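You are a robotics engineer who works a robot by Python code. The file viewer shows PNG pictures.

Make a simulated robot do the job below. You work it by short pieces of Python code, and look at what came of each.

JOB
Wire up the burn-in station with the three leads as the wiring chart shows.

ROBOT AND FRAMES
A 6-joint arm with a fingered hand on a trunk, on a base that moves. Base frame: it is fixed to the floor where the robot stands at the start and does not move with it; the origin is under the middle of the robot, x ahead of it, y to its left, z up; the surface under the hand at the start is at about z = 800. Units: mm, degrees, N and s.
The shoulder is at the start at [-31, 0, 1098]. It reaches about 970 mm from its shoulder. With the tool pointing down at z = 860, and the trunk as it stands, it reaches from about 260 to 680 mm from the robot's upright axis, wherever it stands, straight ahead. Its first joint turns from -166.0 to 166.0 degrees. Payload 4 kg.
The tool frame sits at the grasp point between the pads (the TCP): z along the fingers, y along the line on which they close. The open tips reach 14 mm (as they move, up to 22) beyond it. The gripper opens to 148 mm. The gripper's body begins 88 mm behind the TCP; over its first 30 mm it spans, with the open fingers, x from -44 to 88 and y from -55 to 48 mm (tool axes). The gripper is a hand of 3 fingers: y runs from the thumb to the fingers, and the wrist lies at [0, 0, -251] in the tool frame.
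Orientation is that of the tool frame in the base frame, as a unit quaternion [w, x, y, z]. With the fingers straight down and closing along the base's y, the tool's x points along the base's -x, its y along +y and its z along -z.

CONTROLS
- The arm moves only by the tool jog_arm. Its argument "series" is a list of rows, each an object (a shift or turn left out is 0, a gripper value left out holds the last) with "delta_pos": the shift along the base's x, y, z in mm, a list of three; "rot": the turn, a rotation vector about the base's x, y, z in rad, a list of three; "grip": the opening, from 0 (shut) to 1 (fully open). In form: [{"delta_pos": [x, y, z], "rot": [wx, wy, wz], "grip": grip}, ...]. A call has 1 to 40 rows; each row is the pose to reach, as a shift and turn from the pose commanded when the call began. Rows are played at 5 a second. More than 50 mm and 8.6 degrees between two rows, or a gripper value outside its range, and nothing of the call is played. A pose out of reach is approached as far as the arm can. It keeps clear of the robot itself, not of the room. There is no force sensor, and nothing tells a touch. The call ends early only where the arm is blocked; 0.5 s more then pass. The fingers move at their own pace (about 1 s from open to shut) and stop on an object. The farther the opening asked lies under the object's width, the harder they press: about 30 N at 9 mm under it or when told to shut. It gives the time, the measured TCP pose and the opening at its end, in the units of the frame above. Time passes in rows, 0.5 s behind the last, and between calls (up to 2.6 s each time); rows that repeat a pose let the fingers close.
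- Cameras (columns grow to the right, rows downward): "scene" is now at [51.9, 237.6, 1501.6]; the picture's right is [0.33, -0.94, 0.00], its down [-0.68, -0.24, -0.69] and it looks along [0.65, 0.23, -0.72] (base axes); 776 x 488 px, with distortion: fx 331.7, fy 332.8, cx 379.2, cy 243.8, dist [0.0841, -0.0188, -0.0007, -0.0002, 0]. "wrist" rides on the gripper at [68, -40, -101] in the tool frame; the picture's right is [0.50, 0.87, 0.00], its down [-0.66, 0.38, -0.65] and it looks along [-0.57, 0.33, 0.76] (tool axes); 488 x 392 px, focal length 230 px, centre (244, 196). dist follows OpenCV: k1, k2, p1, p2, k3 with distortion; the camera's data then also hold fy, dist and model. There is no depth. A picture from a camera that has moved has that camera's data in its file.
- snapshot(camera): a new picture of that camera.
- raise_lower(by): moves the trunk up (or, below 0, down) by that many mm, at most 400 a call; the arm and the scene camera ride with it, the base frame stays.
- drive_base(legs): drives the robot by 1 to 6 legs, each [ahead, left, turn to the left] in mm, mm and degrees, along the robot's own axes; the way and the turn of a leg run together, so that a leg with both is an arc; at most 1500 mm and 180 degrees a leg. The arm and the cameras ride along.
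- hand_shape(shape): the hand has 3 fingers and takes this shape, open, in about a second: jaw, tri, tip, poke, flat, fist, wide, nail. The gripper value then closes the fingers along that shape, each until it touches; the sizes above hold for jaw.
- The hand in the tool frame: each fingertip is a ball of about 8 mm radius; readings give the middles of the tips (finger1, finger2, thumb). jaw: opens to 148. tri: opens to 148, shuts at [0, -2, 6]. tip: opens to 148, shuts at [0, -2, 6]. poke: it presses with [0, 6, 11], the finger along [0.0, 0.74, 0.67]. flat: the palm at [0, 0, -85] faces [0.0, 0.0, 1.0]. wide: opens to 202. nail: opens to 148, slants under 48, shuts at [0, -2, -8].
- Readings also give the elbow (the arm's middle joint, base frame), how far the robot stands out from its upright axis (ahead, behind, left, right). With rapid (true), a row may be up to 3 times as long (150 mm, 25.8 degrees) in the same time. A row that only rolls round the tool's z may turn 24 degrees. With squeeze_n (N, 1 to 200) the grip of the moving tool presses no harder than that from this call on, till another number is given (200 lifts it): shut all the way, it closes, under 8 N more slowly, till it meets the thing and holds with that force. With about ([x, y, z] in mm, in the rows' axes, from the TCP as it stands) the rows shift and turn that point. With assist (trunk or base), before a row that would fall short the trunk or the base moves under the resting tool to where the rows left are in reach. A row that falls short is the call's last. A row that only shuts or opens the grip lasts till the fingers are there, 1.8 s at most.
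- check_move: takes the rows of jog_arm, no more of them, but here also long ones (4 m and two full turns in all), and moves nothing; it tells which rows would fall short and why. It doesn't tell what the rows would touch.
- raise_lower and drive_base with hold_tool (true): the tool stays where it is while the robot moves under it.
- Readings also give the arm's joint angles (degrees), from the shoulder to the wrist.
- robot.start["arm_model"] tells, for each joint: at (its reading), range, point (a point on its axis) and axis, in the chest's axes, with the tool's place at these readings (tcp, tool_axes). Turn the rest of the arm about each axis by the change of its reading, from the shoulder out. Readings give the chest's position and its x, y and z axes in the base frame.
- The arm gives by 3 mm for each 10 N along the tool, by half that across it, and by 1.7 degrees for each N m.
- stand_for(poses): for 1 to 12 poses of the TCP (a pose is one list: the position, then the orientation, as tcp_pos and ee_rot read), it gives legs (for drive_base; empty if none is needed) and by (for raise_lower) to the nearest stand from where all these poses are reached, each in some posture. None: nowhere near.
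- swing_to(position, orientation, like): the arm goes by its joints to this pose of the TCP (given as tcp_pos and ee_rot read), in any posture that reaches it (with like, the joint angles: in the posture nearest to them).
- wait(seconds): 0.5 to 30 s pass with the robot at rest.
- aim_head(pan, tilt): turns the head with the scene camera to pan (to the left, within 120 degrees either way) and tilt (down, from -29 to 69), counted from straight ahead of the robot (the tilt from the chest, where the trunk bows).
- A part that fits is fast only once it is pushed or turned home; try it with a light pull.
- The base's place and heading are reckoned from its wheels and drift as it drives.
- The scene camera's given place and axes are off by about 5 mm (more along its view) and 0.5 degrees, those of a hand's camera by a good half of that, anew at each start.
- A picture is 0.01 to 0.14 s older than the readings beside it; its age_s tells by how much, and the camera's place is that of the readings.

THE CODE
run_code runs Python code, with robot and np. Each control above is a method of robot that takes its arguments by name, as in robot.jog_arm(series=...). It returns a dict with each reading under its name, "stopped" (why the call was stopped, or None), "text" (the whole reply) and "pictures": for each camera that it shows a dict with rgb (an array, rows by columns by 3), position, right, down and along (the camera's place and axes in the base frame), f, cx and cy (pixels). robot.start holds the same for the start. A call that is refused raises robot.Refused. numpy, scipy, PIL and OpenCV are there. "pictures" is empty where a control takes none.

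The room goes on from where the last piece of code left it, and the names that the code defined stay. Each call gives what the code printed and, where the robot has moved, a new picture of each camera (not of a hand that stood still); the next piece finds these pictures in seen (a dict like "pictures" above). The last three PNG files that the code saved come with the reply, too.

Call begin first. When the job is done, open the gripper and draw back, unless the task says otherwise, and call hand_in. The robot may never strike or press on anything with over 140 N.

Request:
begin()

```text
The code runs in /workdir/runs/start0.
clock: 0.0
tcp_pos: [449.8, 100.2, 1062.6]
ee_rot: [0.0, -0.001, 1.0, 0.0]
width: 148.0
shape: jaw
fingertips: [[71.3, 40.5, 6.2], [-70.4, 41.0, 5.5], [0.1, -81.2, 7.2]]
joint angles: [-12.8, 11.6, 0.0, 96.5, -2.2, 63.2, -76.3]
elbow: [133.0, 26.9, 1437.0]
trunk travel left (down, up): [-250.0, 67.0]
robot x, y, heading: [1.1, 2.4, 0.1]
stands out: [532.0, 293.0, 361.0, 260.0]
chest position: [-60.1, 0.5, 1103.3]
chest axes: [[0.988, 0.0, -0.1541], [0.0, 1.0, 0.0], [0.1541, 0.0, 0.988]]
head pan, tilt: [19.5, 46.1]
at 0 s; pictures: scene, wrist
```

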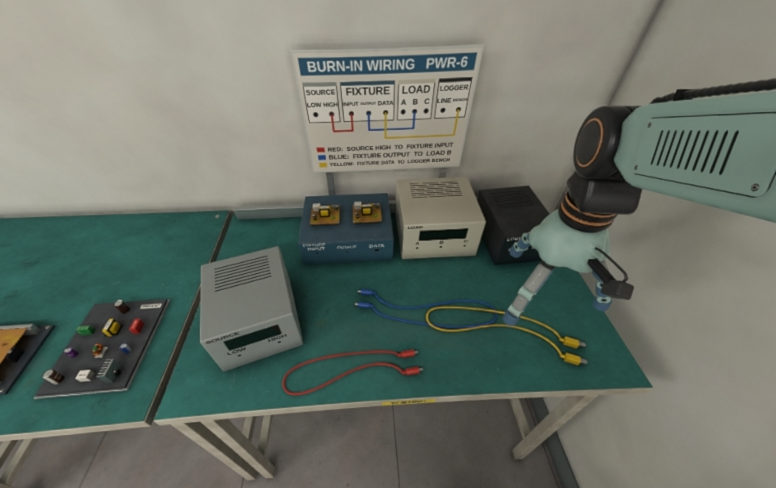

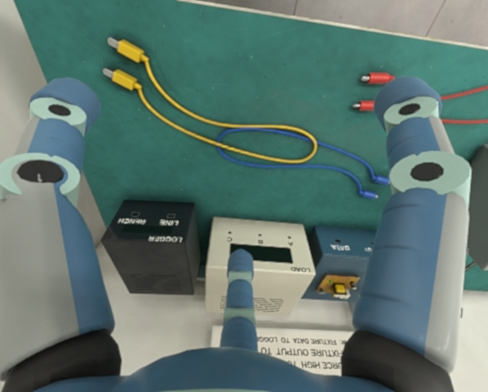

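```python
import numpy as np, cv2
from PIL import Image
print(robot.start.keys())
for k,v in robot.start.items():
    if k not in('pictures','text'): print(k, v)
for c,p in robot.start['pictures'].items():
    print(c,{k:v for k,v in p.items() if k!='rgb'})
im=robot.start['pictures']['scene']['rgb']
Image.fromarray(im[30:280,270:570]).resize((1200,1000),Image.LANCZOS).save('a.png')
Image.fromarray(im[230:420,180:620]).resize((1320,570),Image.LANCZOS).save('b.png')
Image.fromarray(robot.start['pictures']['wrist']['rgb']).resize((1464,1176),Image.LANCZOS).save('c.png')
```

```text
dict_keys(['stopped', 'text', 'clock', 'tcp_pos', 'ee_rot', 'width', 'shape', 'fingertips', 'joint angles', 'elbow', 'trunk travel left (down, up)', 'robot x, y, heading', 'stands out', 'chest position', 'chest axes', 'head pan, tilt', 'pictures', 'arm_model'])
stopped None
clock 0.0
tcp_pos [449.8, 100.2, 1062.6]
ee_rot [0.0, -0.001, 1.0, 0.0]
width 148.0
shape jaw
fingertips [[71.3, 40.5, 6.2], [-70.4, 41.0, 5.5], [0.1, -81.2, 7.2]]
joint angles [-12.8, 11.6, 0.0, 96.5, -2.2, 63.2, -76.3]
elbow [133.0, 26.9, 1437.0]
trunk travel left (down, up) [-250.0, 67.0]
robot x, y, heading [1.1, 2.4, 0.1]
stands out [532.0, 293.0, 361.0, 260.0]
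chest position [-60.1, 0.5, 1103.3]
chest axes [[0.988, 0.0, -0.1541], [0.0, 1.0, 0.0], [0.1541, 0.0, 0.988]]
head pan, tilt [19.5, 46.1]
arm_model {'at': [-12.84, 11.61, 0.0, 96.55, -2.2, 63.2, -76.32], 'range': [[-164.0, 164.0], [-84.0, 118.0], [0.0, 0.0], [2.0, 147.0], [-164.0, 164.0], [-115.0, 115.0], [-172.0, 172.0]], 'point': [[30.0, 0.0, -167.5], [30.0, 0.0, 0.0], [52.1, 5.0, 110.0], [139.8, 25.0, 359.1], [253.8, 51.0, 360.7], [471.5, 100.7, 287.5], [482.3, 100.7, 218.3]], 'axis': [[0.0, 0.0, -1.0], [-0.2223, 0.975, 0.0], [0.0, 0.0, 0.0], [-0.2223, 0.975, 0.0], [0.9264, 0.2112, -0.3117], [-0.2338, 0.9716, -0.0365], [0.1542, 0.0, -0.988]], 'slides': [False, False, False, False, False, False, False], 'tcp': [510.2, 100.7, 39.8], 'tool_axes': [[-0.988, -0.0001, -0.1542], [0.0, 1.0, 0.0], [0.1542, 0.0, -0.988]]}
scene {'position': array([  51.9,  237.6, 1501.6]), 'right': array([ 0.3337, -0.9427,  0.    ]), 'down': array([-0.6794, -0.2405, -0.6933]), 'along': array([ 0.6536,  0.2313, -0.7207]), 'f': 331.7, 'cx': 379.2, 'cy': 243.8, 'fy': 332.8, 'dist': array([ 0.0841, -0.0188, -0.0007, -0.0002,  0.    ]), 'model': 'radial', 'age_s': 0.124}
wrist {'position': array([ 381.1,   61.1, 1164.7]), 'right': array([-4.999e-01,  8.661e-01, -3.000e-04]), 'down': array([0.6549, 0.3782, 0.6543]), 'along': array([ 0.5667,  0.3269, -0.7563]), 'f': 229.6, 'cx': 244.0, 'cy': 196.0, 'age_s': 0.11}
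at 0 s; pictures: a.png, b.png, c.png
```

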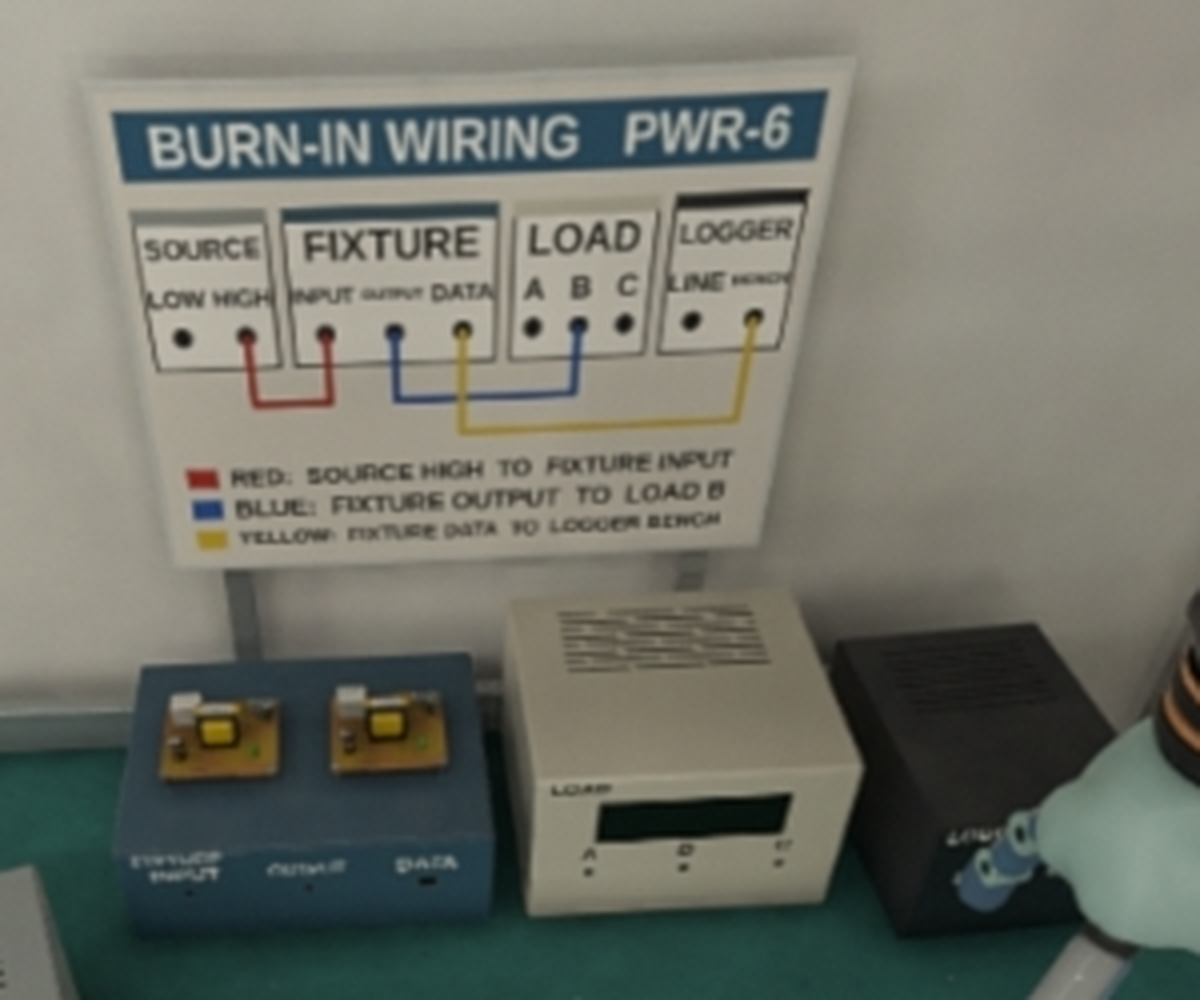

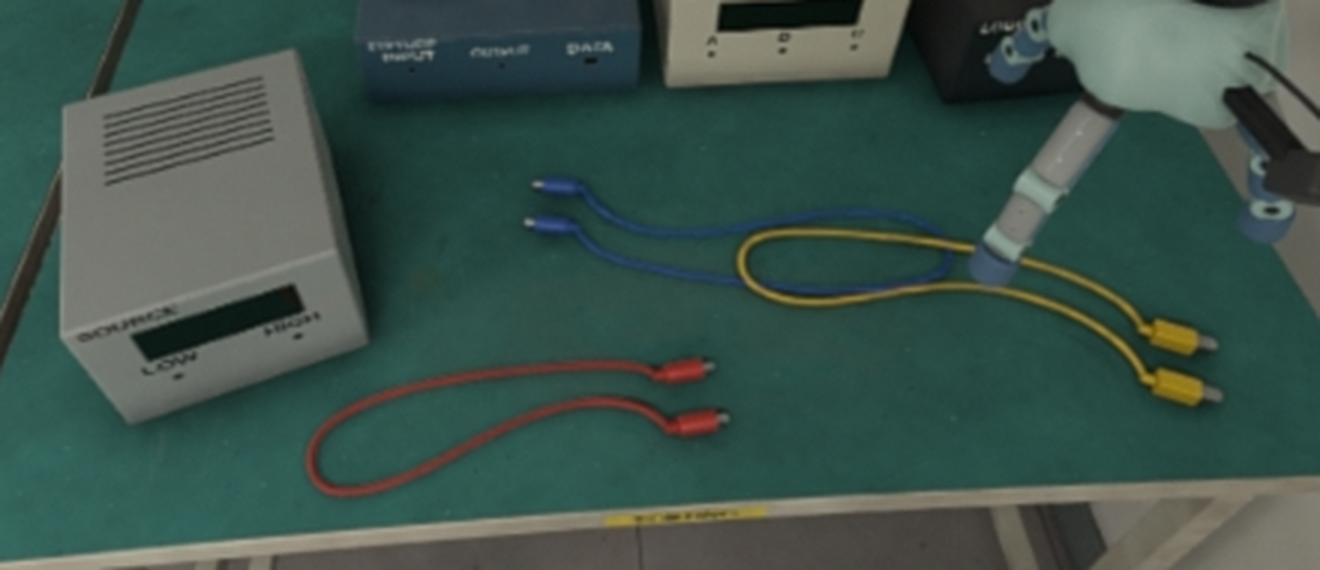

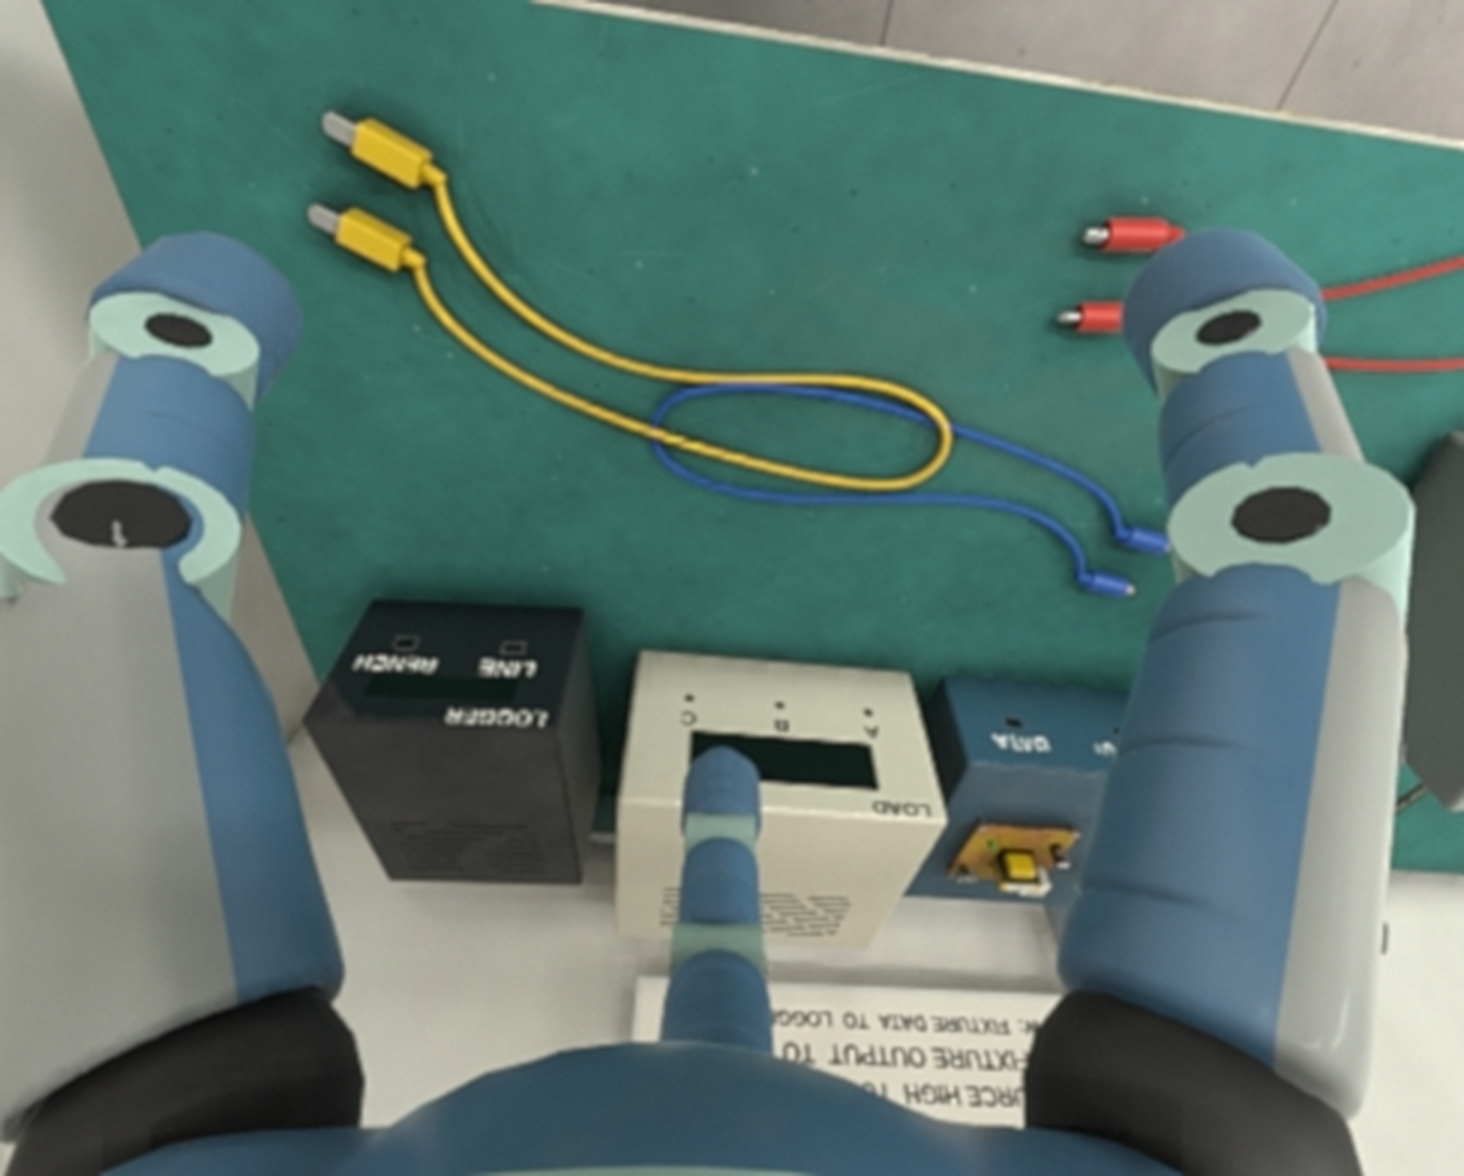

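```python
from scipy.spatial.transform import Rotation as Rot
np.set_printoptions(precision=1,suppress=True,linewidth=160)
def K(p): return np.array([[p['f'],0,p['cx']],[0,p.get('fy',p['f']),p['cy']],[0,0,1.]])
def Rc(p): return np.array([p['right'],p['down'],p['along']]).T
def ray(p,u,v):
    d=p.get('dist',None)
    if d is None: x,y=(u-p['cx'])/p['f'],(v-p['cy'])/p.get('fy',p['f'])
    else: x,y=cv2.undistortPoints(np.array([[[u,v]]],float),K(p),np.array(d,float))[0,0]
    r=Rc(p)@np.array([x,y,1.]); return np.array(p['position'],float), r/np.linalg.norm(r)
def onz(p,u,v,z=800):
    o,r=ray(p,u,v); return o+r*(z-o[2])/r[2]
def proj(p,X):
    X=np.atleast_2d(np.array(X,float)); c=(X-p['position'])@Rc(p)
    d=p.get('dist',None)
    uv,_=cv2.projectPoints(c,np.zeros(3),np.zeros(3),K(p),np.zeros(5) if d is None else np.array(d,float))
    return uv[:,0,:].squeeze()
def tri(obs):
    A=np.zeros((3,3));b=np.zeros(3);rs=[]
    for p,u,v in obs:
        o,r=ray(p,u,v);M=np.eye(3)-np.outer(r,r);A+=M;b+=M@o;rs.append((o,M))
    X=np.linalg.solve(A,b)
    return X,[round(float(np.linalg.norm(M@(X-o))),2) for o,M in rs]
S0=robot.start['pictures']['scene'];W0=robot.start['pictures']['wrist']
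pts={'table FL':(156,421),'table FR':(652,387),'table BL':(232,211),'src FL':(222,372),'src FR':(302,344),'fix FL':(304,263),'fix FR':(392,259),'load FL':(402,258),'load FR':(476,255),'log FL':(495,263),
'red1':(408,353),'red2':(413,371),'blue1':(367,292),'blue2':(364,305),'y1':(572,343),'y2':(573,359)}
for k,(u,v) in pts.items(): print(k,onz(S0,u,v))
print('wrist')
for k,(u,v) in {'y2':(391,152),'y1':(372,238),'red2':(1140,234),'blue1':(1107,583),'load FR':(640,652),'load FL':(908,672),'logFR':(373,602),'logFL':(582,608),'fixFR':(945,680)}.items(): print(k,onz(W0,u/3,v/3))
print(tri([(S0,573,359),(W0,391/3,152/3)]))
print(tri([(S0,413,371),(W0,1140/3,234/3)]))
print('B',tri([(S0,270+684/4,30+867/4),(W0,780/3,705/3)]))
print('DATA',tri([(S0,270+428/4,30+881/4),(W0,1014/3,721/3)]))
```

```text
table FL [113.1 704.5 800. ]
table FR [ 496.4 -183.9  800. ]
table BL [667.8 952.7 800. ]
src FL [226.9 649.6 800. ]
src FR [335.2 522.6 800. ]
fix FL [549.4 634.5 800. ]
fix FR [644.5 409.1 800. ]
load FL [657.4 383.7 800. ]
load FR [738.1 190.4 800. ]
log FL [725.6 137.6 800. ]
red1 [393.9 290.9 800. ]
red2 [359.3 270.1 800. ]
blue1 [516.  435.1 800. ]
blue2 [477.  428.1 800. ]
y1 [543.1 -44.4 800. ]
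y2 [504.1 -44.3 800. ]
wrist
y2 [505.6 -45.2 800. ]
y1 [547.  -45.4 800. ]
red2 [359.1 276.5 800. ]
blue1 [519.9 442.3 800. ]
load FR [745.2 190.3 800. ]
load FL [660.8 381.5 800. ]
logFR [793.8   3.7 800. ]
logFL [724.7 134.9 800. ]
fixFR [653.4 412.8 800. ]
(array([507.5, -46.7, 794.6]), [0.17, 0.17])
(array([358.1, 271.1, 806.5]), [2.0, 2.0])
B (array([700.7, 286.8, 840.5]), [2.48, 2.48])
DATA (array([630.2, 448.2, 839.8]), [2.23, 2.23])
at 0 s; pictures: none, as the robot has not moved
```

```python
import time; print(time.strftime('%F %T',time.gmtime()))
for sh in ['jaw','tip','nail']:
    r=robot.hand_shape(shape=sh); print(sh,r['width'],r['fingertips'])
    for g in [0.33,0.2,0.1,0.0]:
        r=robot.jog_arm(series=[{'grip':g}]); print('  ',g,r['width'],r['fingertips'])
        if g==0.1: 
            globals()['pic_'+sh]=r['pictures']
print(r['text'])
Image.fromarray(np.hstack([globals()['pic_'+s]['wrist']['rgb'] for s in ['jaw','tip','nail']])).save('a.png')
Image.fromarray(np.hstack([globals()['pic_'+s]['scene']['rgb'][180:360,480:660] for s in ['jaw','tip','nail']])).resize((1620,540),Image.LANCZOS).save('b.png')
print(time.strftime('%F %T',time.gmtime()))
```

```text
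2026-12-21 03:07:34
jaw 148.0 [[71.3, 40.5, 6.2], [-70.4, 41.0, 5.5], [0.1, -81.2, 7.2]]
   0.33 46.5 [[26.0, 15.0, 4.7], [-25.9, 14.8, 5.0], [-0.1, -32.2, 5.1]]
   0.2 28.5 [[14.3, 9.3, 3.6], [-13.8, 8.6, 3.1], [-0.6, -19.1, 4.1]]
   0.1 15.3 [[9.9, 5.1, 4.4], [-10.1, 5.5, 3.5], [0.3, -14.4, 5.1]]
   0.0 0.1 [[4.9, 3.8, 7.2], [-4.5, 3.7, 5.5], [-0.2, -6.0, 5.6]]
tip 138.0 [[64.8, 37.8, 7.5], [-64.9, 37.4, 8.0], [-0.5, -79.3, 7.1]]
   0.33 46.8 [[22.5, 12.8, 4.7], [-22.8, 13.0, 4.0], [-0.2, -29.2, 4.9]]
   0.2 26.2 [[11.7, 6.9, 2.7], [-12.4, 7.2, 3.0], [-0.4, -16.9, 3.2]]
   0.1 13.7 [[9.2, 4.7, 3.8], [-9.7, 5.1, 4.0], [-0.6, -13.8, 5.0]]
   0.0 0.0 [[4.9, 2.7, 6.1], [-4.5, 2.8, 6.4], [0.6, -5.7, 4.9]]
nail 137.7 [[62.9, 36.0, 9.3], [-62.1, 35.8, 9.0], [-0.2, -76.8, 8.2]]
   0.33 48.9 [[27.5, 15.9, -7.1], [-28.5, 15.8, -7.6], [-0.1, -33.5, -7.0]]
   0.2 27.1 [[18.5, 11.3, -8.4], [-19.2, 10.5, -7.6], [-1.1, -22.0, -8.2]]
   0.1 13.7 [[12.7, 6.5, -9.2], [-11.3, 7.4, -8.8], [1.2, -13.4, -9.6]]
   0.0 0.0 [[4.6, 3.7, -9.0], [-5.5, 2.8, -9.3], [-0.2, -5.5, -8.2]]
clock: 20.6
tcp_pos: [449.8, 100.3, 1062.7]
ee_rot: [0.0, -0.001, 1.0, 0.0]
width: 0.0
shape: nail
fingertips: [[4.6, 3.7, -9.0], [-5.5, 2.8, -9.3], [-0.2, -5.5, -8.2]]
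joint angles: [-12.8, 11.6, 0.0, 96.5, -2.2, 63.2, -76.3]
elbow: [133.0, 26.9, 1437.0]
joints allow a turn about the tool's z of: [240.0, -90.0]
trunk travel left (down, up): [-250.0, 67.0]
robot x, y, heading: [1.1, 2.4, 0.1]
stands out: [508.0, 293.0, 361.0, 260.0]
chest position: [-60.1, 0.5, 1103.3]
chest axes: [[0.988, 0.0, -0.1542], [0.0, 1.0, 0.0], [0.1542, 0.0, 0.988]]
head pan, tilt: [19.5, 46.1]
Traceback (most recent call last):
  File "code3", line 10, in <module>
    Image.fromarray(np.hstack([globals()['pic_'+s]['wrist']['rgb'] for s in ['jaw','tip','nail']])).save('a.png')
                               ~~~~~~~~~~~~~~~~~~~^^^^^^^^^
KeyError: 'wrist'
at 21 s; pictures: scene, wrist
```

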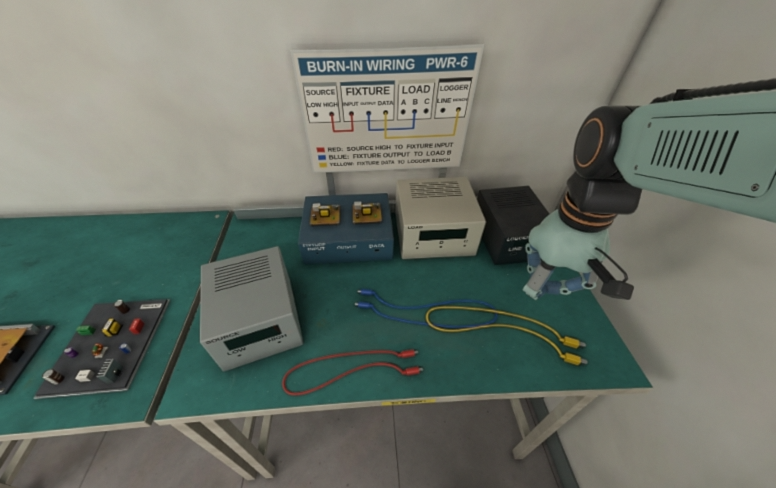

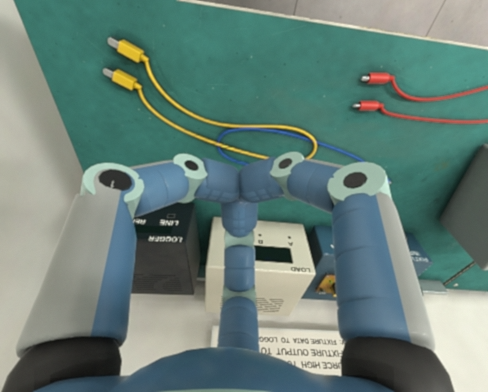

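```python
def snap(c='wrist'): return robot.snapshot(camera=c)['pictures'][c]
P={}
for sh in ['jaw','tip','nail']:
    r=robot.hand_shape(shape=sh)
    r=robot.jog_arm(series=[{'grip':0.1}]); r=robot.wait(seconds=1); print(sh,r['width'],r['fingertips'])
    P[sh]=(snap('wrist'),snap('scene'))
Image.fromarray(np.hstack([P[s][0]['rgb'] for s in P])).save('a.png')
Image.fromarray(np.hstack([P[s][1]['rgb'][180:360,480:660] for s in P])).resize((1620,540),Image.LANCZOS).save('b.png')
```

```text
jaw 15.3 [[13.6, 8.4, 6.4], [-12.7, 6.4, 7.0], [-0.2, -15.0, 5.9]]
tip 16.0 [[12.4, 7.7, 6.0], [-14.0, 8.3, 5.4], [-0.1, -15.4, 5.9]]
nail 14.1 [[12.7, 8.5, -8.1], [-13.8, 7.9, -7.2], [-0.4, -15.1, -7.6]]
at 35 s; pictures: scene, wrist, a.png, b.png
```

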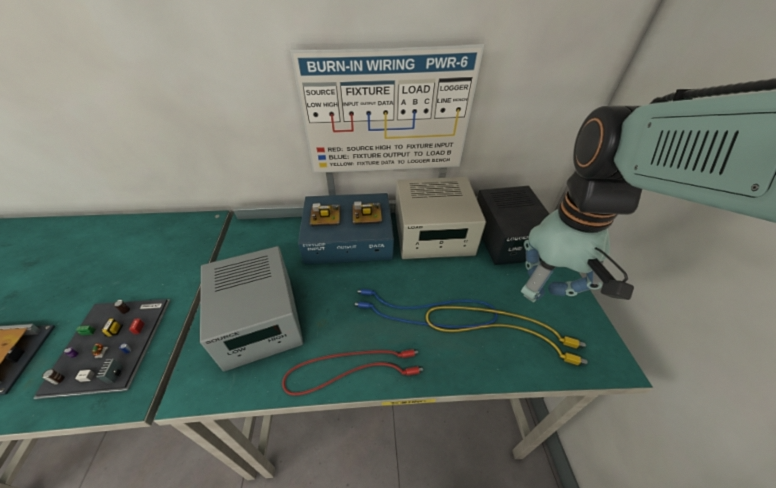

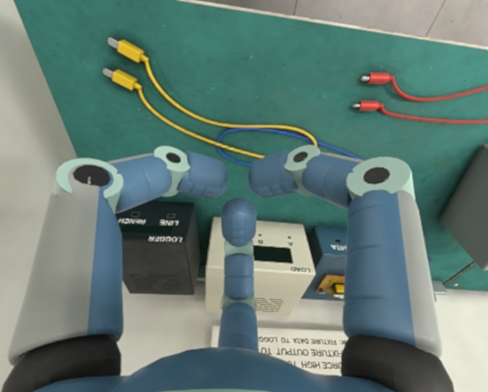

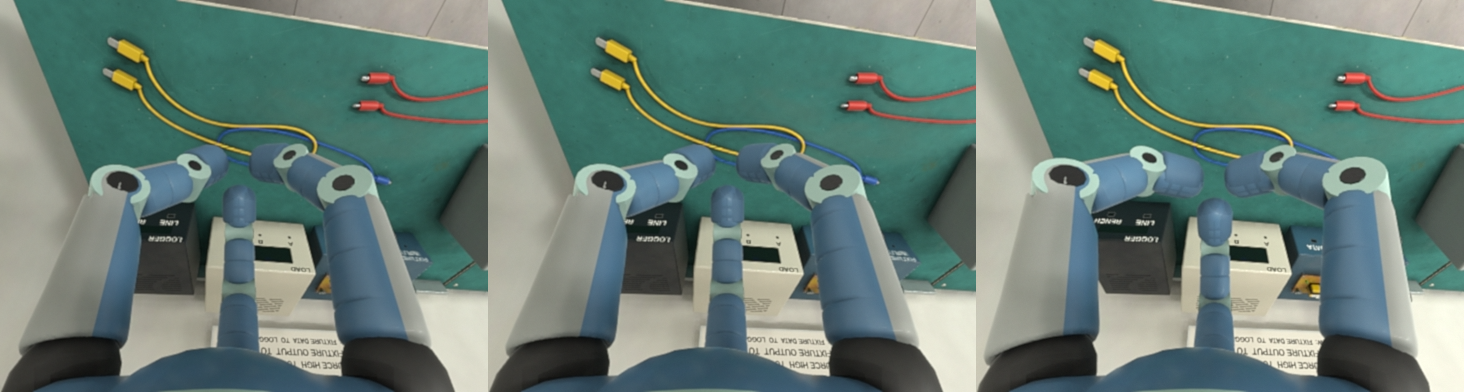

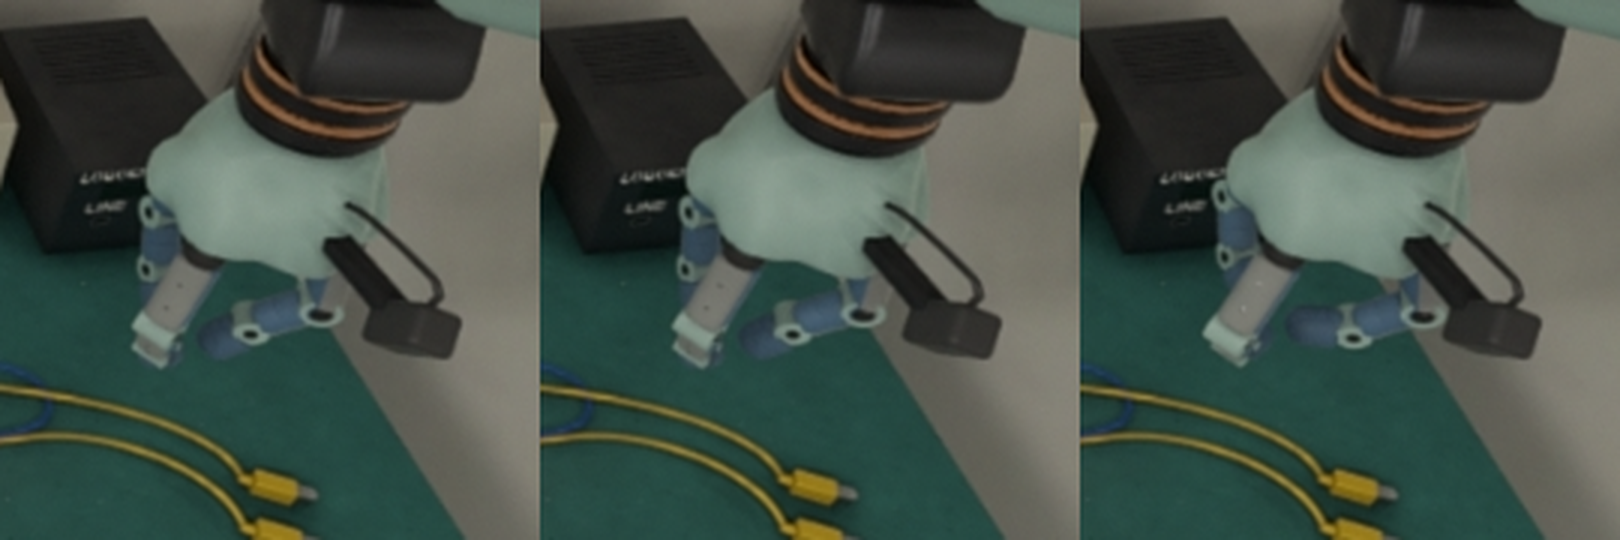

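```python
LOG=[]; ST={}
def q2R(q): return Rot.from_quat([q[1],q[2],q[3],q[0]]).as_matrix()
def R2q(R):
    q=Rot.from_matrix(R).as_quat(); return [float(q[3]),float(q[0]),float(q[1]),float(q[2])]
def upd(r):
    ST['r']=r; ST['p']=np.array(r['tcp_pos'],float); ST['R']=q2R(r['ee_rot'])
    if r.get('stopped'): print('STOPPED:',r['stopped'])
    return r
def rows_to(p,R,step=35,astep=6.5,p0=None,R0=None):
    p0=ST['cp'] if p0 is None else p0; R0=ST['cR'] if R0 is None else R0
    dp=np.array(p,float)-p0; rv=Rot.from_matrix(R@R0.T).as_rotvec()
    n=int(max(1,np.ceil(np.linalg.norm(dp)/step),np.ceil(np.degrees(np.linalg.norm(rv))/astep)))
    return [{'delta_pos':(dp*i/n).tolist(),'rot':(rv*i/n).tolist()} for i in range(1,n+1)]
def sync(): ST['cp']=ST['p'].copy(); ST['cR']=ST['R'].copy()
def goto(p,R=None,step=35,astep=6.5,**kw):
    R=ST['cR'] if R is None else R
    while True:
        rows=rows_to(p,R,step,astep); last=len(rows)<=39
        rows=rows[:39]
        r=upd(robot.jog_arm(series=rows+([rows[-1]] if last else []),**kw))
        ST['cp']=ST['cp']+np.array(rows[-1]['delta_pos']); ST['cR']=Rot.from_rotvec(rows[-1]['rot']).as_matrix()@ST['cR']
        if r.get('stopped'): print(r['text']); sync(); return r
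        if last: break
    e=ST['p']-ST['cp']; a=np.degrees(Rot.from_matrix(ST['R']@ST['cR'].T).magnitude())
    if np.linalg.norm(e)>2.5 or a>1.5: print('pose err',e,round(a,2))
    return r
def chk(p,R):
    r=robot.check_move(series=rows_to(p,R,120,20)); return r['text']
def grip(g,**kw): return upd(robot.jog_arm(series=[{'grip':g}],**kw))
def look(name=None,c='wrist'):
    r=upd(robot.snapshot(camera=c)) if False else robot.snapshot(camera=c)
    p=dict(r['pictures'][c]); p['tp']=ST['p'].copy(); p['tR']=ST['R'].copy(); p['name']=name; p['cam']=c; p['tips']=ST['r']['fingertips']
    LOG.append(p); return p
def Rz(a): return Rot.from_euler('z',a,degrees=True).as_matrix()
def Ry(a): return Rot.from_euler('y',a,degrees=True).as_matrix()
def Rx(a): return Rot.from_euler('x',a,degrees=True).as_matrix()
RD=np.diag([-1.,1,-1])
def crop(p,u,v,w=40,h=30,s=10):
    im=p['rgb']; M=np.array([[1/s,0,u-w+0.5/s],[0,1/s,v-h+0.5/s]])
    return cv2.warpAffine(im,M,(int(2*w*s),int(2*h*s)),flags=cv2.INTER_CUBIC|cv2.WARP_INVERSE_MAP)
def save(im,n='a.png'): Image.fromarray(im).save(n)
upd(robot.hand_shape(shape='jaw')); grip(1.0); sync()
print(robot.snapshot(camera='wrist').keys())
goto([400,290,900],Rz(-7)@RD); goto([400,290,840])
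v1=look('red'); print(ST['p'],ST['r']['ee_rot'],ST['r']['joint angles'])
goto([400,290,900]); goto([500,425,900]); goto([500,425,845]); v2=look('blue'); print(ST['p'],ST['r']['ee_rot'],ST['r']['joint angles'])
save(crop(v1,244,130,120,90,5),'a.png'); save(crop(v2,244,150,120,90,5),'b.png')
```

```text
dict_keys(['stopped', 'text', 'taken', 'pictures'])
[398.  290.3 839.9] [0.0, 0.061, 0.998, 0.0] [-34.2, 35.5, 0.0, 100.7, -8.2, 36.8, -42.5]
pose err [0.3 2.7 1.3] 0.11
pose err [ 2.3 -0.3  1.3] 0.11
[500.3 426.1 846.8] [0.0, 0.061, 0.998, 0.0] [-39.0, 58.6, 0.0, 51.4, -6.1, 63.4, -41.6]
at 43 s; pictures: scene, wrist, a.png, b.png
```

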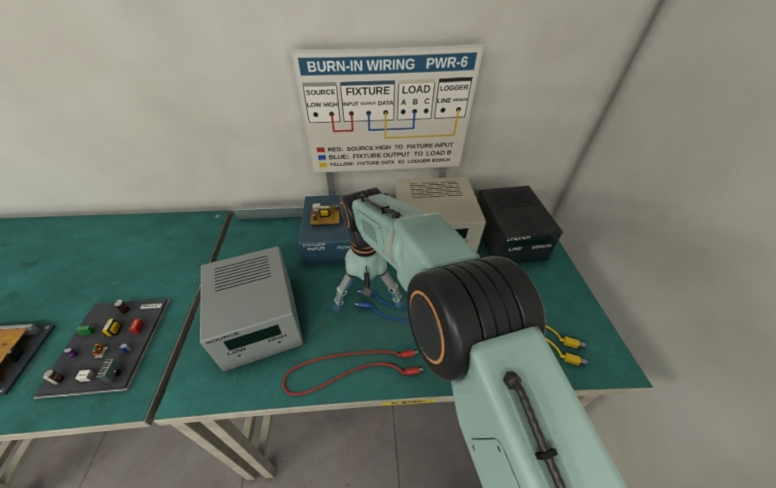

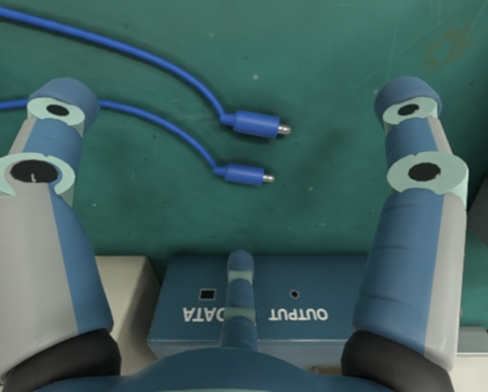

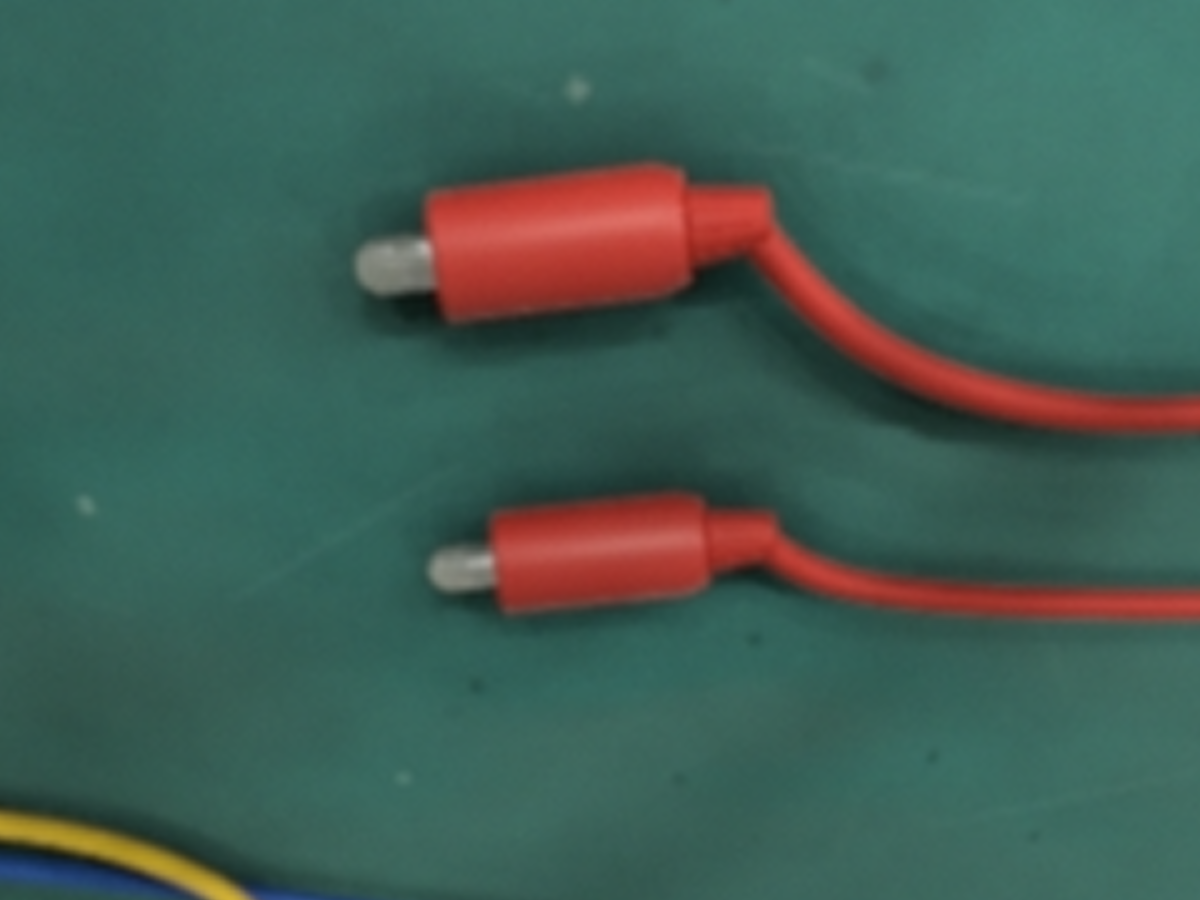

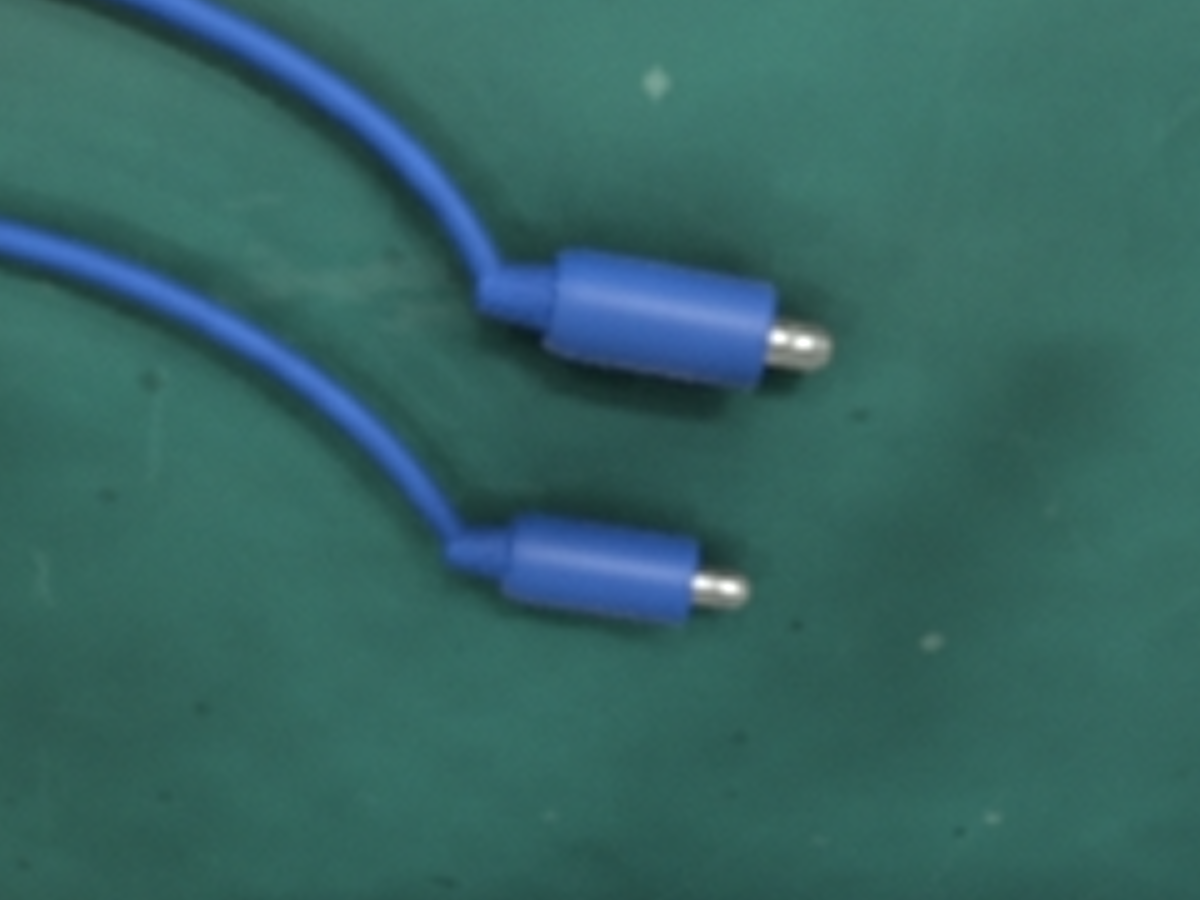

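```python
def settle(t=1.0): return upd(robot.wait(seconds=t))
def view(p,R,name,**kw):
    goto(p,R,**kw); settle(1.0); v=look(name); print(len(LOG)-1,name,ST['p'],'err',ST['p']-ST['cp'],ST['r']['joint angles']); return v
LOG.clear()
settle(); look('blue0')
goto([500,425,920])
view([480,380,900],Rz(30)@RD,'b1')
view([470,330,900],Rz(-50)@RD,'b2')
view([420,290,850],Rz(-7)@RD,'r1')
view([400,250,860],Rz(45)@RD,'r2')
view([480,120,930],Rz(0)@RD,'mid')
goto([540,-40,920],Rz(-7)@RD)
y1=view([545,-40,845],Rz(-7)@RD,'y1')
y2=view([530,-40,845],Rz(60)@RD,'y2')
save(crop(y1,244,130,120,90,5),'a.png'); save(crop(y2,244,150,120,90,5),'b.png')
```

```text
1 b1 [480.1 381.9 900.3] err [0.1 1.9 0.3] [-37.5, 45.4, 0.0, 68.4, -6.3, 59.2, -79.5]
2 b2 [468.  329.9 900.1] err [-2.  -0.1  0.1] [-34.2, 39.5, 0.0, 79.7, -6.1, 53.7, -2.5]
3 r1 [418.7 291.6 851.2] err [-1.3  1.6  1.2] [-33.1, 36.1, 0.0, 96.9, -7.5, 39.6, -44.4]
4 r2 [399.7 250.3 860.5] err [-0.3  0.3  0.5] [-30.6, 31.0, 0.0, 105.1, -7.5, 36.5, -98.5]
5 mid [480.5 119.5 929.6] err [ 0.5 -0.5 -0.4] [-13.6, 25.8, 0.0, 97.7, -2.7, 47.8, -74.8]
6 y1 [544.8 -39.7 845.8] err [-0.2  0.3  0.8] [3.9, 39.9, 0.0, 86.6, 0.7, 44.7, -87.2]
7 y2 [530.9 -39.1 846.2] err [0.9 0.9 1.2] [4.1, 38.3, 0.0, 90.3, 0.7, 42.5, -154.3]
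at 68 s; pictures: scene, wrist, a.png, b.png
```

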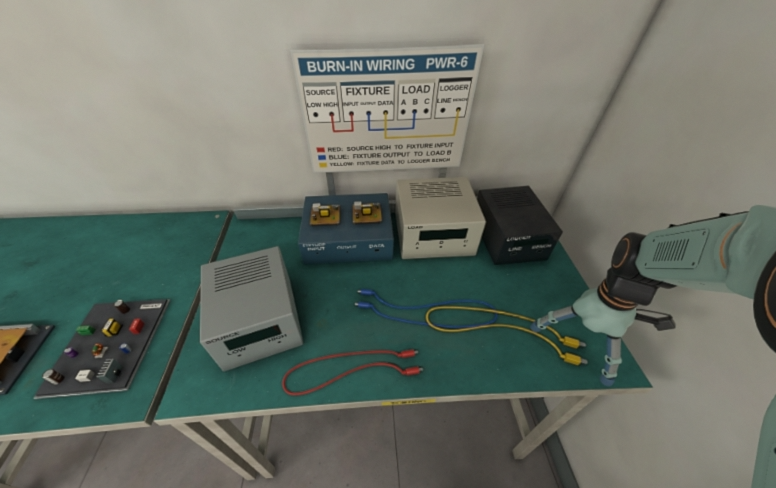

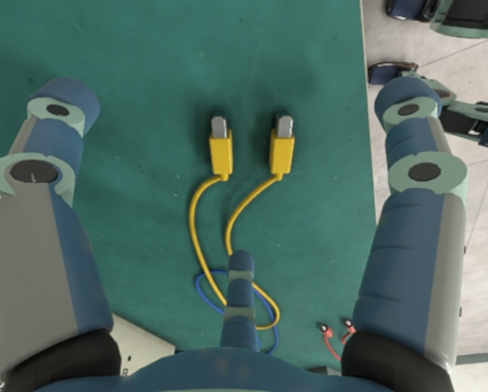

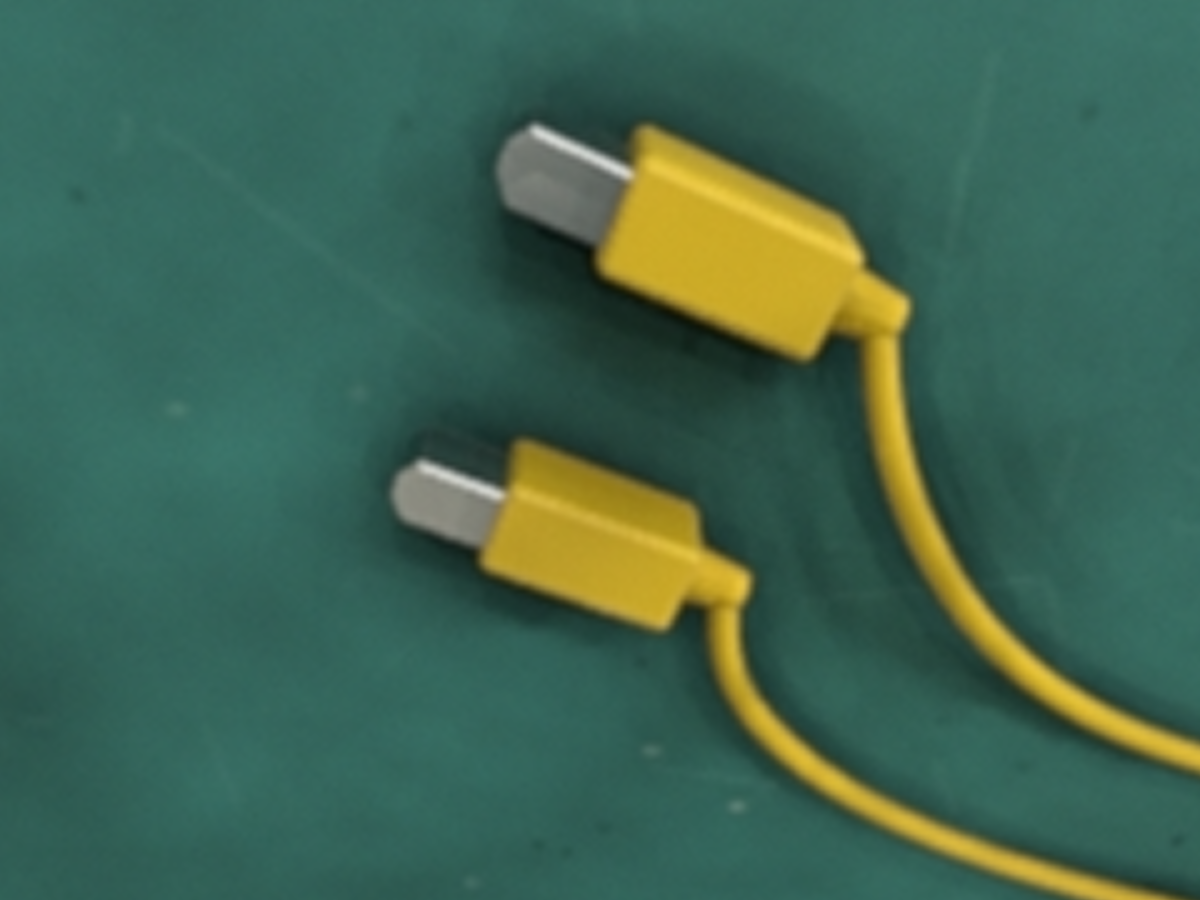

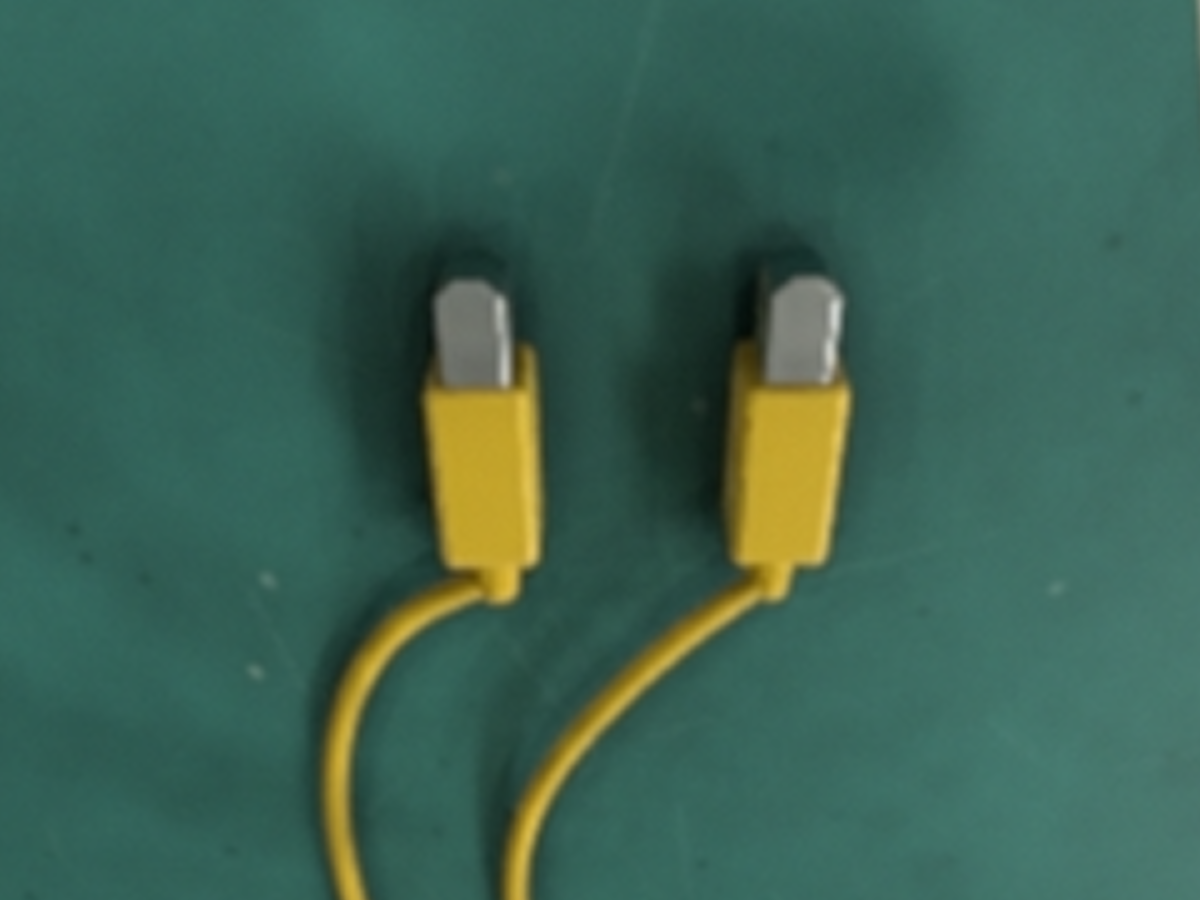

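```python
ez=np.array([0,0,1.])
def fv(yaw): return np.array([np.cos(np.radians(yaw)),np.sin(np.radians(yaw)),0])
def lv(yaw): return fv(yaw+90)
A_T=np.array([np.cos(np.pi/6),0.5,0]); L_T=np.array([0.5,-np.cos(np.pi/6),0])
def Rins(yaw,th):
    f=fv(yaw);t=np.radians(th); z=f*np.sin(t)-ez*np.cos(t); a=f*np.cos(t)+ez*np.sin(t); l=lv(yaw)
    return np.array([a,l,z]).T@np.array([A_T,L_T,[0,0,1]])
print(np.linalg.det(Rins(23,55)))
goto([520,0,950],Rz(0)@RD); goto([500,150,960],Rz(-70)@RD); goto([500,150,960],Rins(23,0)); print(ST['r']['joint angles'])
for n,p,yaw in [('bench',[770,55,840],27),('B',[700,287,840],23),('input',[568,595,840],23),('high',[310,555,840],41),('red1',[394,291,808],-67),('red2',[359,272,808],-67),('blue',[520,440,808],113),('yel',[545,-45,808],-90)]:
    print(n,chk(np.array(p),Rins(yaw,55)))
```

```text
1.0
[-16.6, 27.0, 0.0, 89.9, -3.3, 54.7, 55.4]
bench every row is in reach
fingertips at the last pose, as now bent (base frame): [[816.0, 79.0, 905.0], [786.0, -16.0, 804.0], [721.0, 110.0, 804.0]]
B every row is in reach
fingertips at the last pose, as now bent (base frame): [[748.0, 308.0, 905.0], [711.0, 215.0, 804.0], [655.0, 346.0, 804.0]]
input every row is in reach
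fingertips at the last pose, as now bent (base frame): [[616.0, 616.0, 905.0], [579.0, 523.0, 804.0], [523.0, 654.0, 804.0]]
high would fall short: row 3, 4 (row 3: joint 6 at its end (1 is at the shoulder); short by 78.0 mm and 10.0 degrees; another posture of the arm reaches the last pose; with assist the robot looks for a place from which the rows are in reach)
fingertips at the last pose, as now bent (base frame): [[349.0, 589.0, 905.0], [342.0, 490.0, 804.0], [249.0, 597.0, 804.0]]
red1 would fall short: row 4, 5, 6 (row 4: joint 6 at its end (1 is at the shoulder); short by 21.0 mm and 9.0 degrees; another posture of the arm reaches the last pose; with assist the robot looks for a place from which the rows are in reach)
fingertips at the last pose, as now bent (base frame): [[414.0, 244.0, 873.0], [321.0, 281.0, 772.0], [452.0, 336.0, 772.0]]
red2 would fall short: row 4, 5, 6 (row 4: joint 6 at its end (1 is at the shoulder); short by 28.0 mm and 12.0 degrees; another posture of the arm reaches the last pose; with assist the robot looks for a place from which the rows are in reach)
fingertips at the last pose, as now bent (base frame): [[379.0, 225.0, 873.0], [286.0, 262.0, 772.0], [417.0, 317.0, 772.0]]
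blue every row is in reach
fingertips at the last pose, as now bent (base frame): [[500.0, 488.0, 873.0], [593.0, 451.0, 772.0], [462.0, 396.0, 772.0]]
yel would fall short: row 5, 6, 7 (row 5: joint 6 at its end (1 is at the shoulder); short by 12.0 mm and 6.0 degrees; another posture of the arm reaches the last pose; with assist the robot looks for a place from which the rows are in reach)
fingertips at the last pose, as now bent (base frame): [[545.0, -96.0, 873.0], [474.0, -26.0, 772.0], [616.0, -26.0, 772.0]]
at 75 s; pictures: scene, wrist
```

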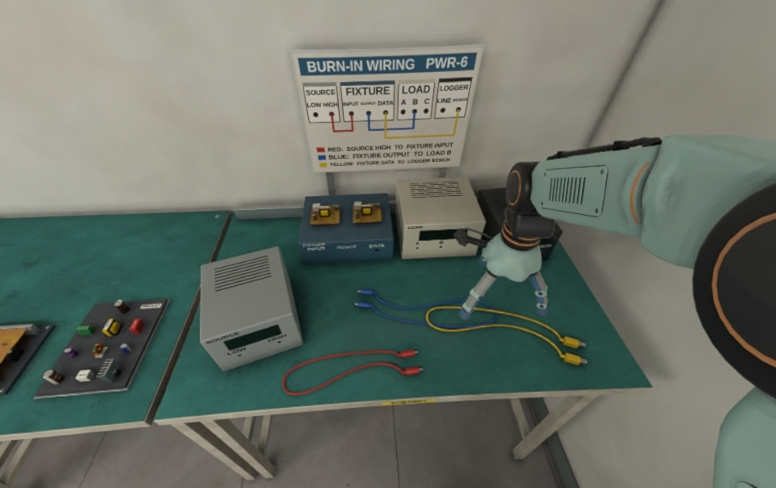

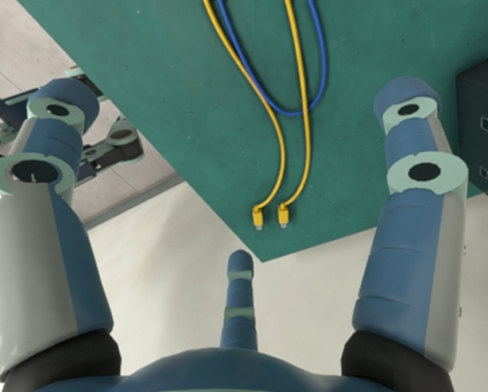

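```python
from scipy.optimize import least_squares
AM=robot.start['arm_model']; JI=[0,1,3,4,5,6]
def fkc(q):
    R=np.eye(3);t=np.zeros(3);pts=[]
    for j,qq in zip(JI,q):
        a=np.array(AM['axis'][j]);a=a/np.linalg.norm(a);c=np.array(AM['point'][j]); pts.append(R@c+t)
        Rj=Rot.from_rotvec(a*np.radians(qq-AM['at'][j])).as_matrix()
        t=R@(c-Rj@c)+t; R=R@Rj
    return R@np.array(AM['tcp'])+t, R@np.array(AM['tool_axes']).T, pts
def chest(): return np.array(ST['r']['chest position']),np.array(ST['r']['chest axes']).T
def fk(q,ch=None):
    c,C=chest() if ch is None else ch; p,R,pts=fkc(q); return c+C@p,C@R,[c+C@x for x in pts]
def qnow(): return np.array(ST['r']['joint angles'])[JI]
def ik(p,R,q0,ch=None):
    def res(q):
        pp,RR,_=fk(q,ch); return np.r_[pp-p,300*Rot.from_matrix(RR@R.T).as_rotvec(),(q-q0)*1e-3]
    s=least_squares(res,q0); return s.x,np.linalg.norm(s.fun[:6])
pp,RR,pts=fk(qnow()); print(pp,ST['p'],np.degrees(Rot.from_matrix(RR@ST['R'].T).magnitude()),pts[2],ST['r']['elbow'])
def path_ik(poses,q0=None,ch=None,n=8):
    q=qnow() if q0 is None else q0; p0,R0,_=fk(q,ch); out=[]
    for p,R in poses:
        rv=Rot.from_matrix(R@R0.T).as_rotvec(); qs=[]
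        for i in range(1,n+1):
            q,e=ik(p0+(np.array(p)-p0)*i/n,Rot.from_rotvec(rv*i/n).as_matrix()@R0,q,ch); qs.append(q)
        out.append((q,e,np.abs(np.array(qs)[:,4]).min())); p0,R0=np.array(p,float),R
    return out
for th in (45,55):
  for n,p,yaw in [('bench',[770,55,840],27),('B',[700,287,840],23),('data',[630,448,840],23),('input',[568,595,840],23),('high',[310,555,840],41),('red1',[394,291,808],-67),('blue',[520,440,808],113),('yel',[545,-45,808],-90),('mid',[500,250,808],23)]:
    q,e,m=path_ik([(p,Rins(yaw,th))])[0]; print(th,n,q,round(e,1),round(m))
```

```text
[500.4 151.  961.2] [501.1 150.2 961.1] 0.1267604934880285 [ 211.4   58.7 1381. ] [210.3, 57.3, 1381.6]
45 bench [  2.3  57.2  65.   70.2  21.8 -30.2] 0.0 20
45 B [-20.8  52.8  76.5  10.8  -2.5  45.2] 0.0 3
45 data [-36.9  56.3  71.1 -87.8  13.3 153.6] 0.0 13
45 input [-49.9  67.6  48.9 -60.5  27.1 132.1] 0.0 24
45 high [ -63.7   45.   106.7 -131.5   29.1  205.8] 0.0 10
45 red1 [-50.9  55.6  83.7 -48.4  71.  210.6] 0.0 39
45 blue [-23.7  68.1  48.4  47.2  64.5 -54.4] 0.0 41
45 yel [-12.7  54.   79.9 -53.   63.3 198.9] 0.0 40
45 mid [ -25.4   40.7  120.4 -172.6   34.4  232.7] 0.0 2
55 bench [  3.5  57.5  71.4 108.3  26.3 -68.5] 0.0 17
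55 B [-20.5  53.3  82.8  -1.5 -19.4  57.3] 0.0 2
55 data [ -37.2   56.7   77.7 -138.1   21.9  203.8] 0.0 10
55 input [-50.6  66.6  57.7 -98.6  26.5 170. ] 0.0 18
55 high [ -64.4   47.9  110.6 -144.5   43.3  219.4] 0.0 8
55 red1 [-52.9  61.5  77.8 -52.   80.8 212.7] 0.0 39
55 blue [-21.2  72.3  45.1  56.5  70.3 -60.3] 0.0 40
55 yel [-15.1  59.   75.8 -58.8  72.  203.3] 0.0 40
55 mid [-25.2  44.9 123.5   4.8 -51.7  55.1] 0.0 3
at 75 s; pictures: none, as the robot has not moved
```

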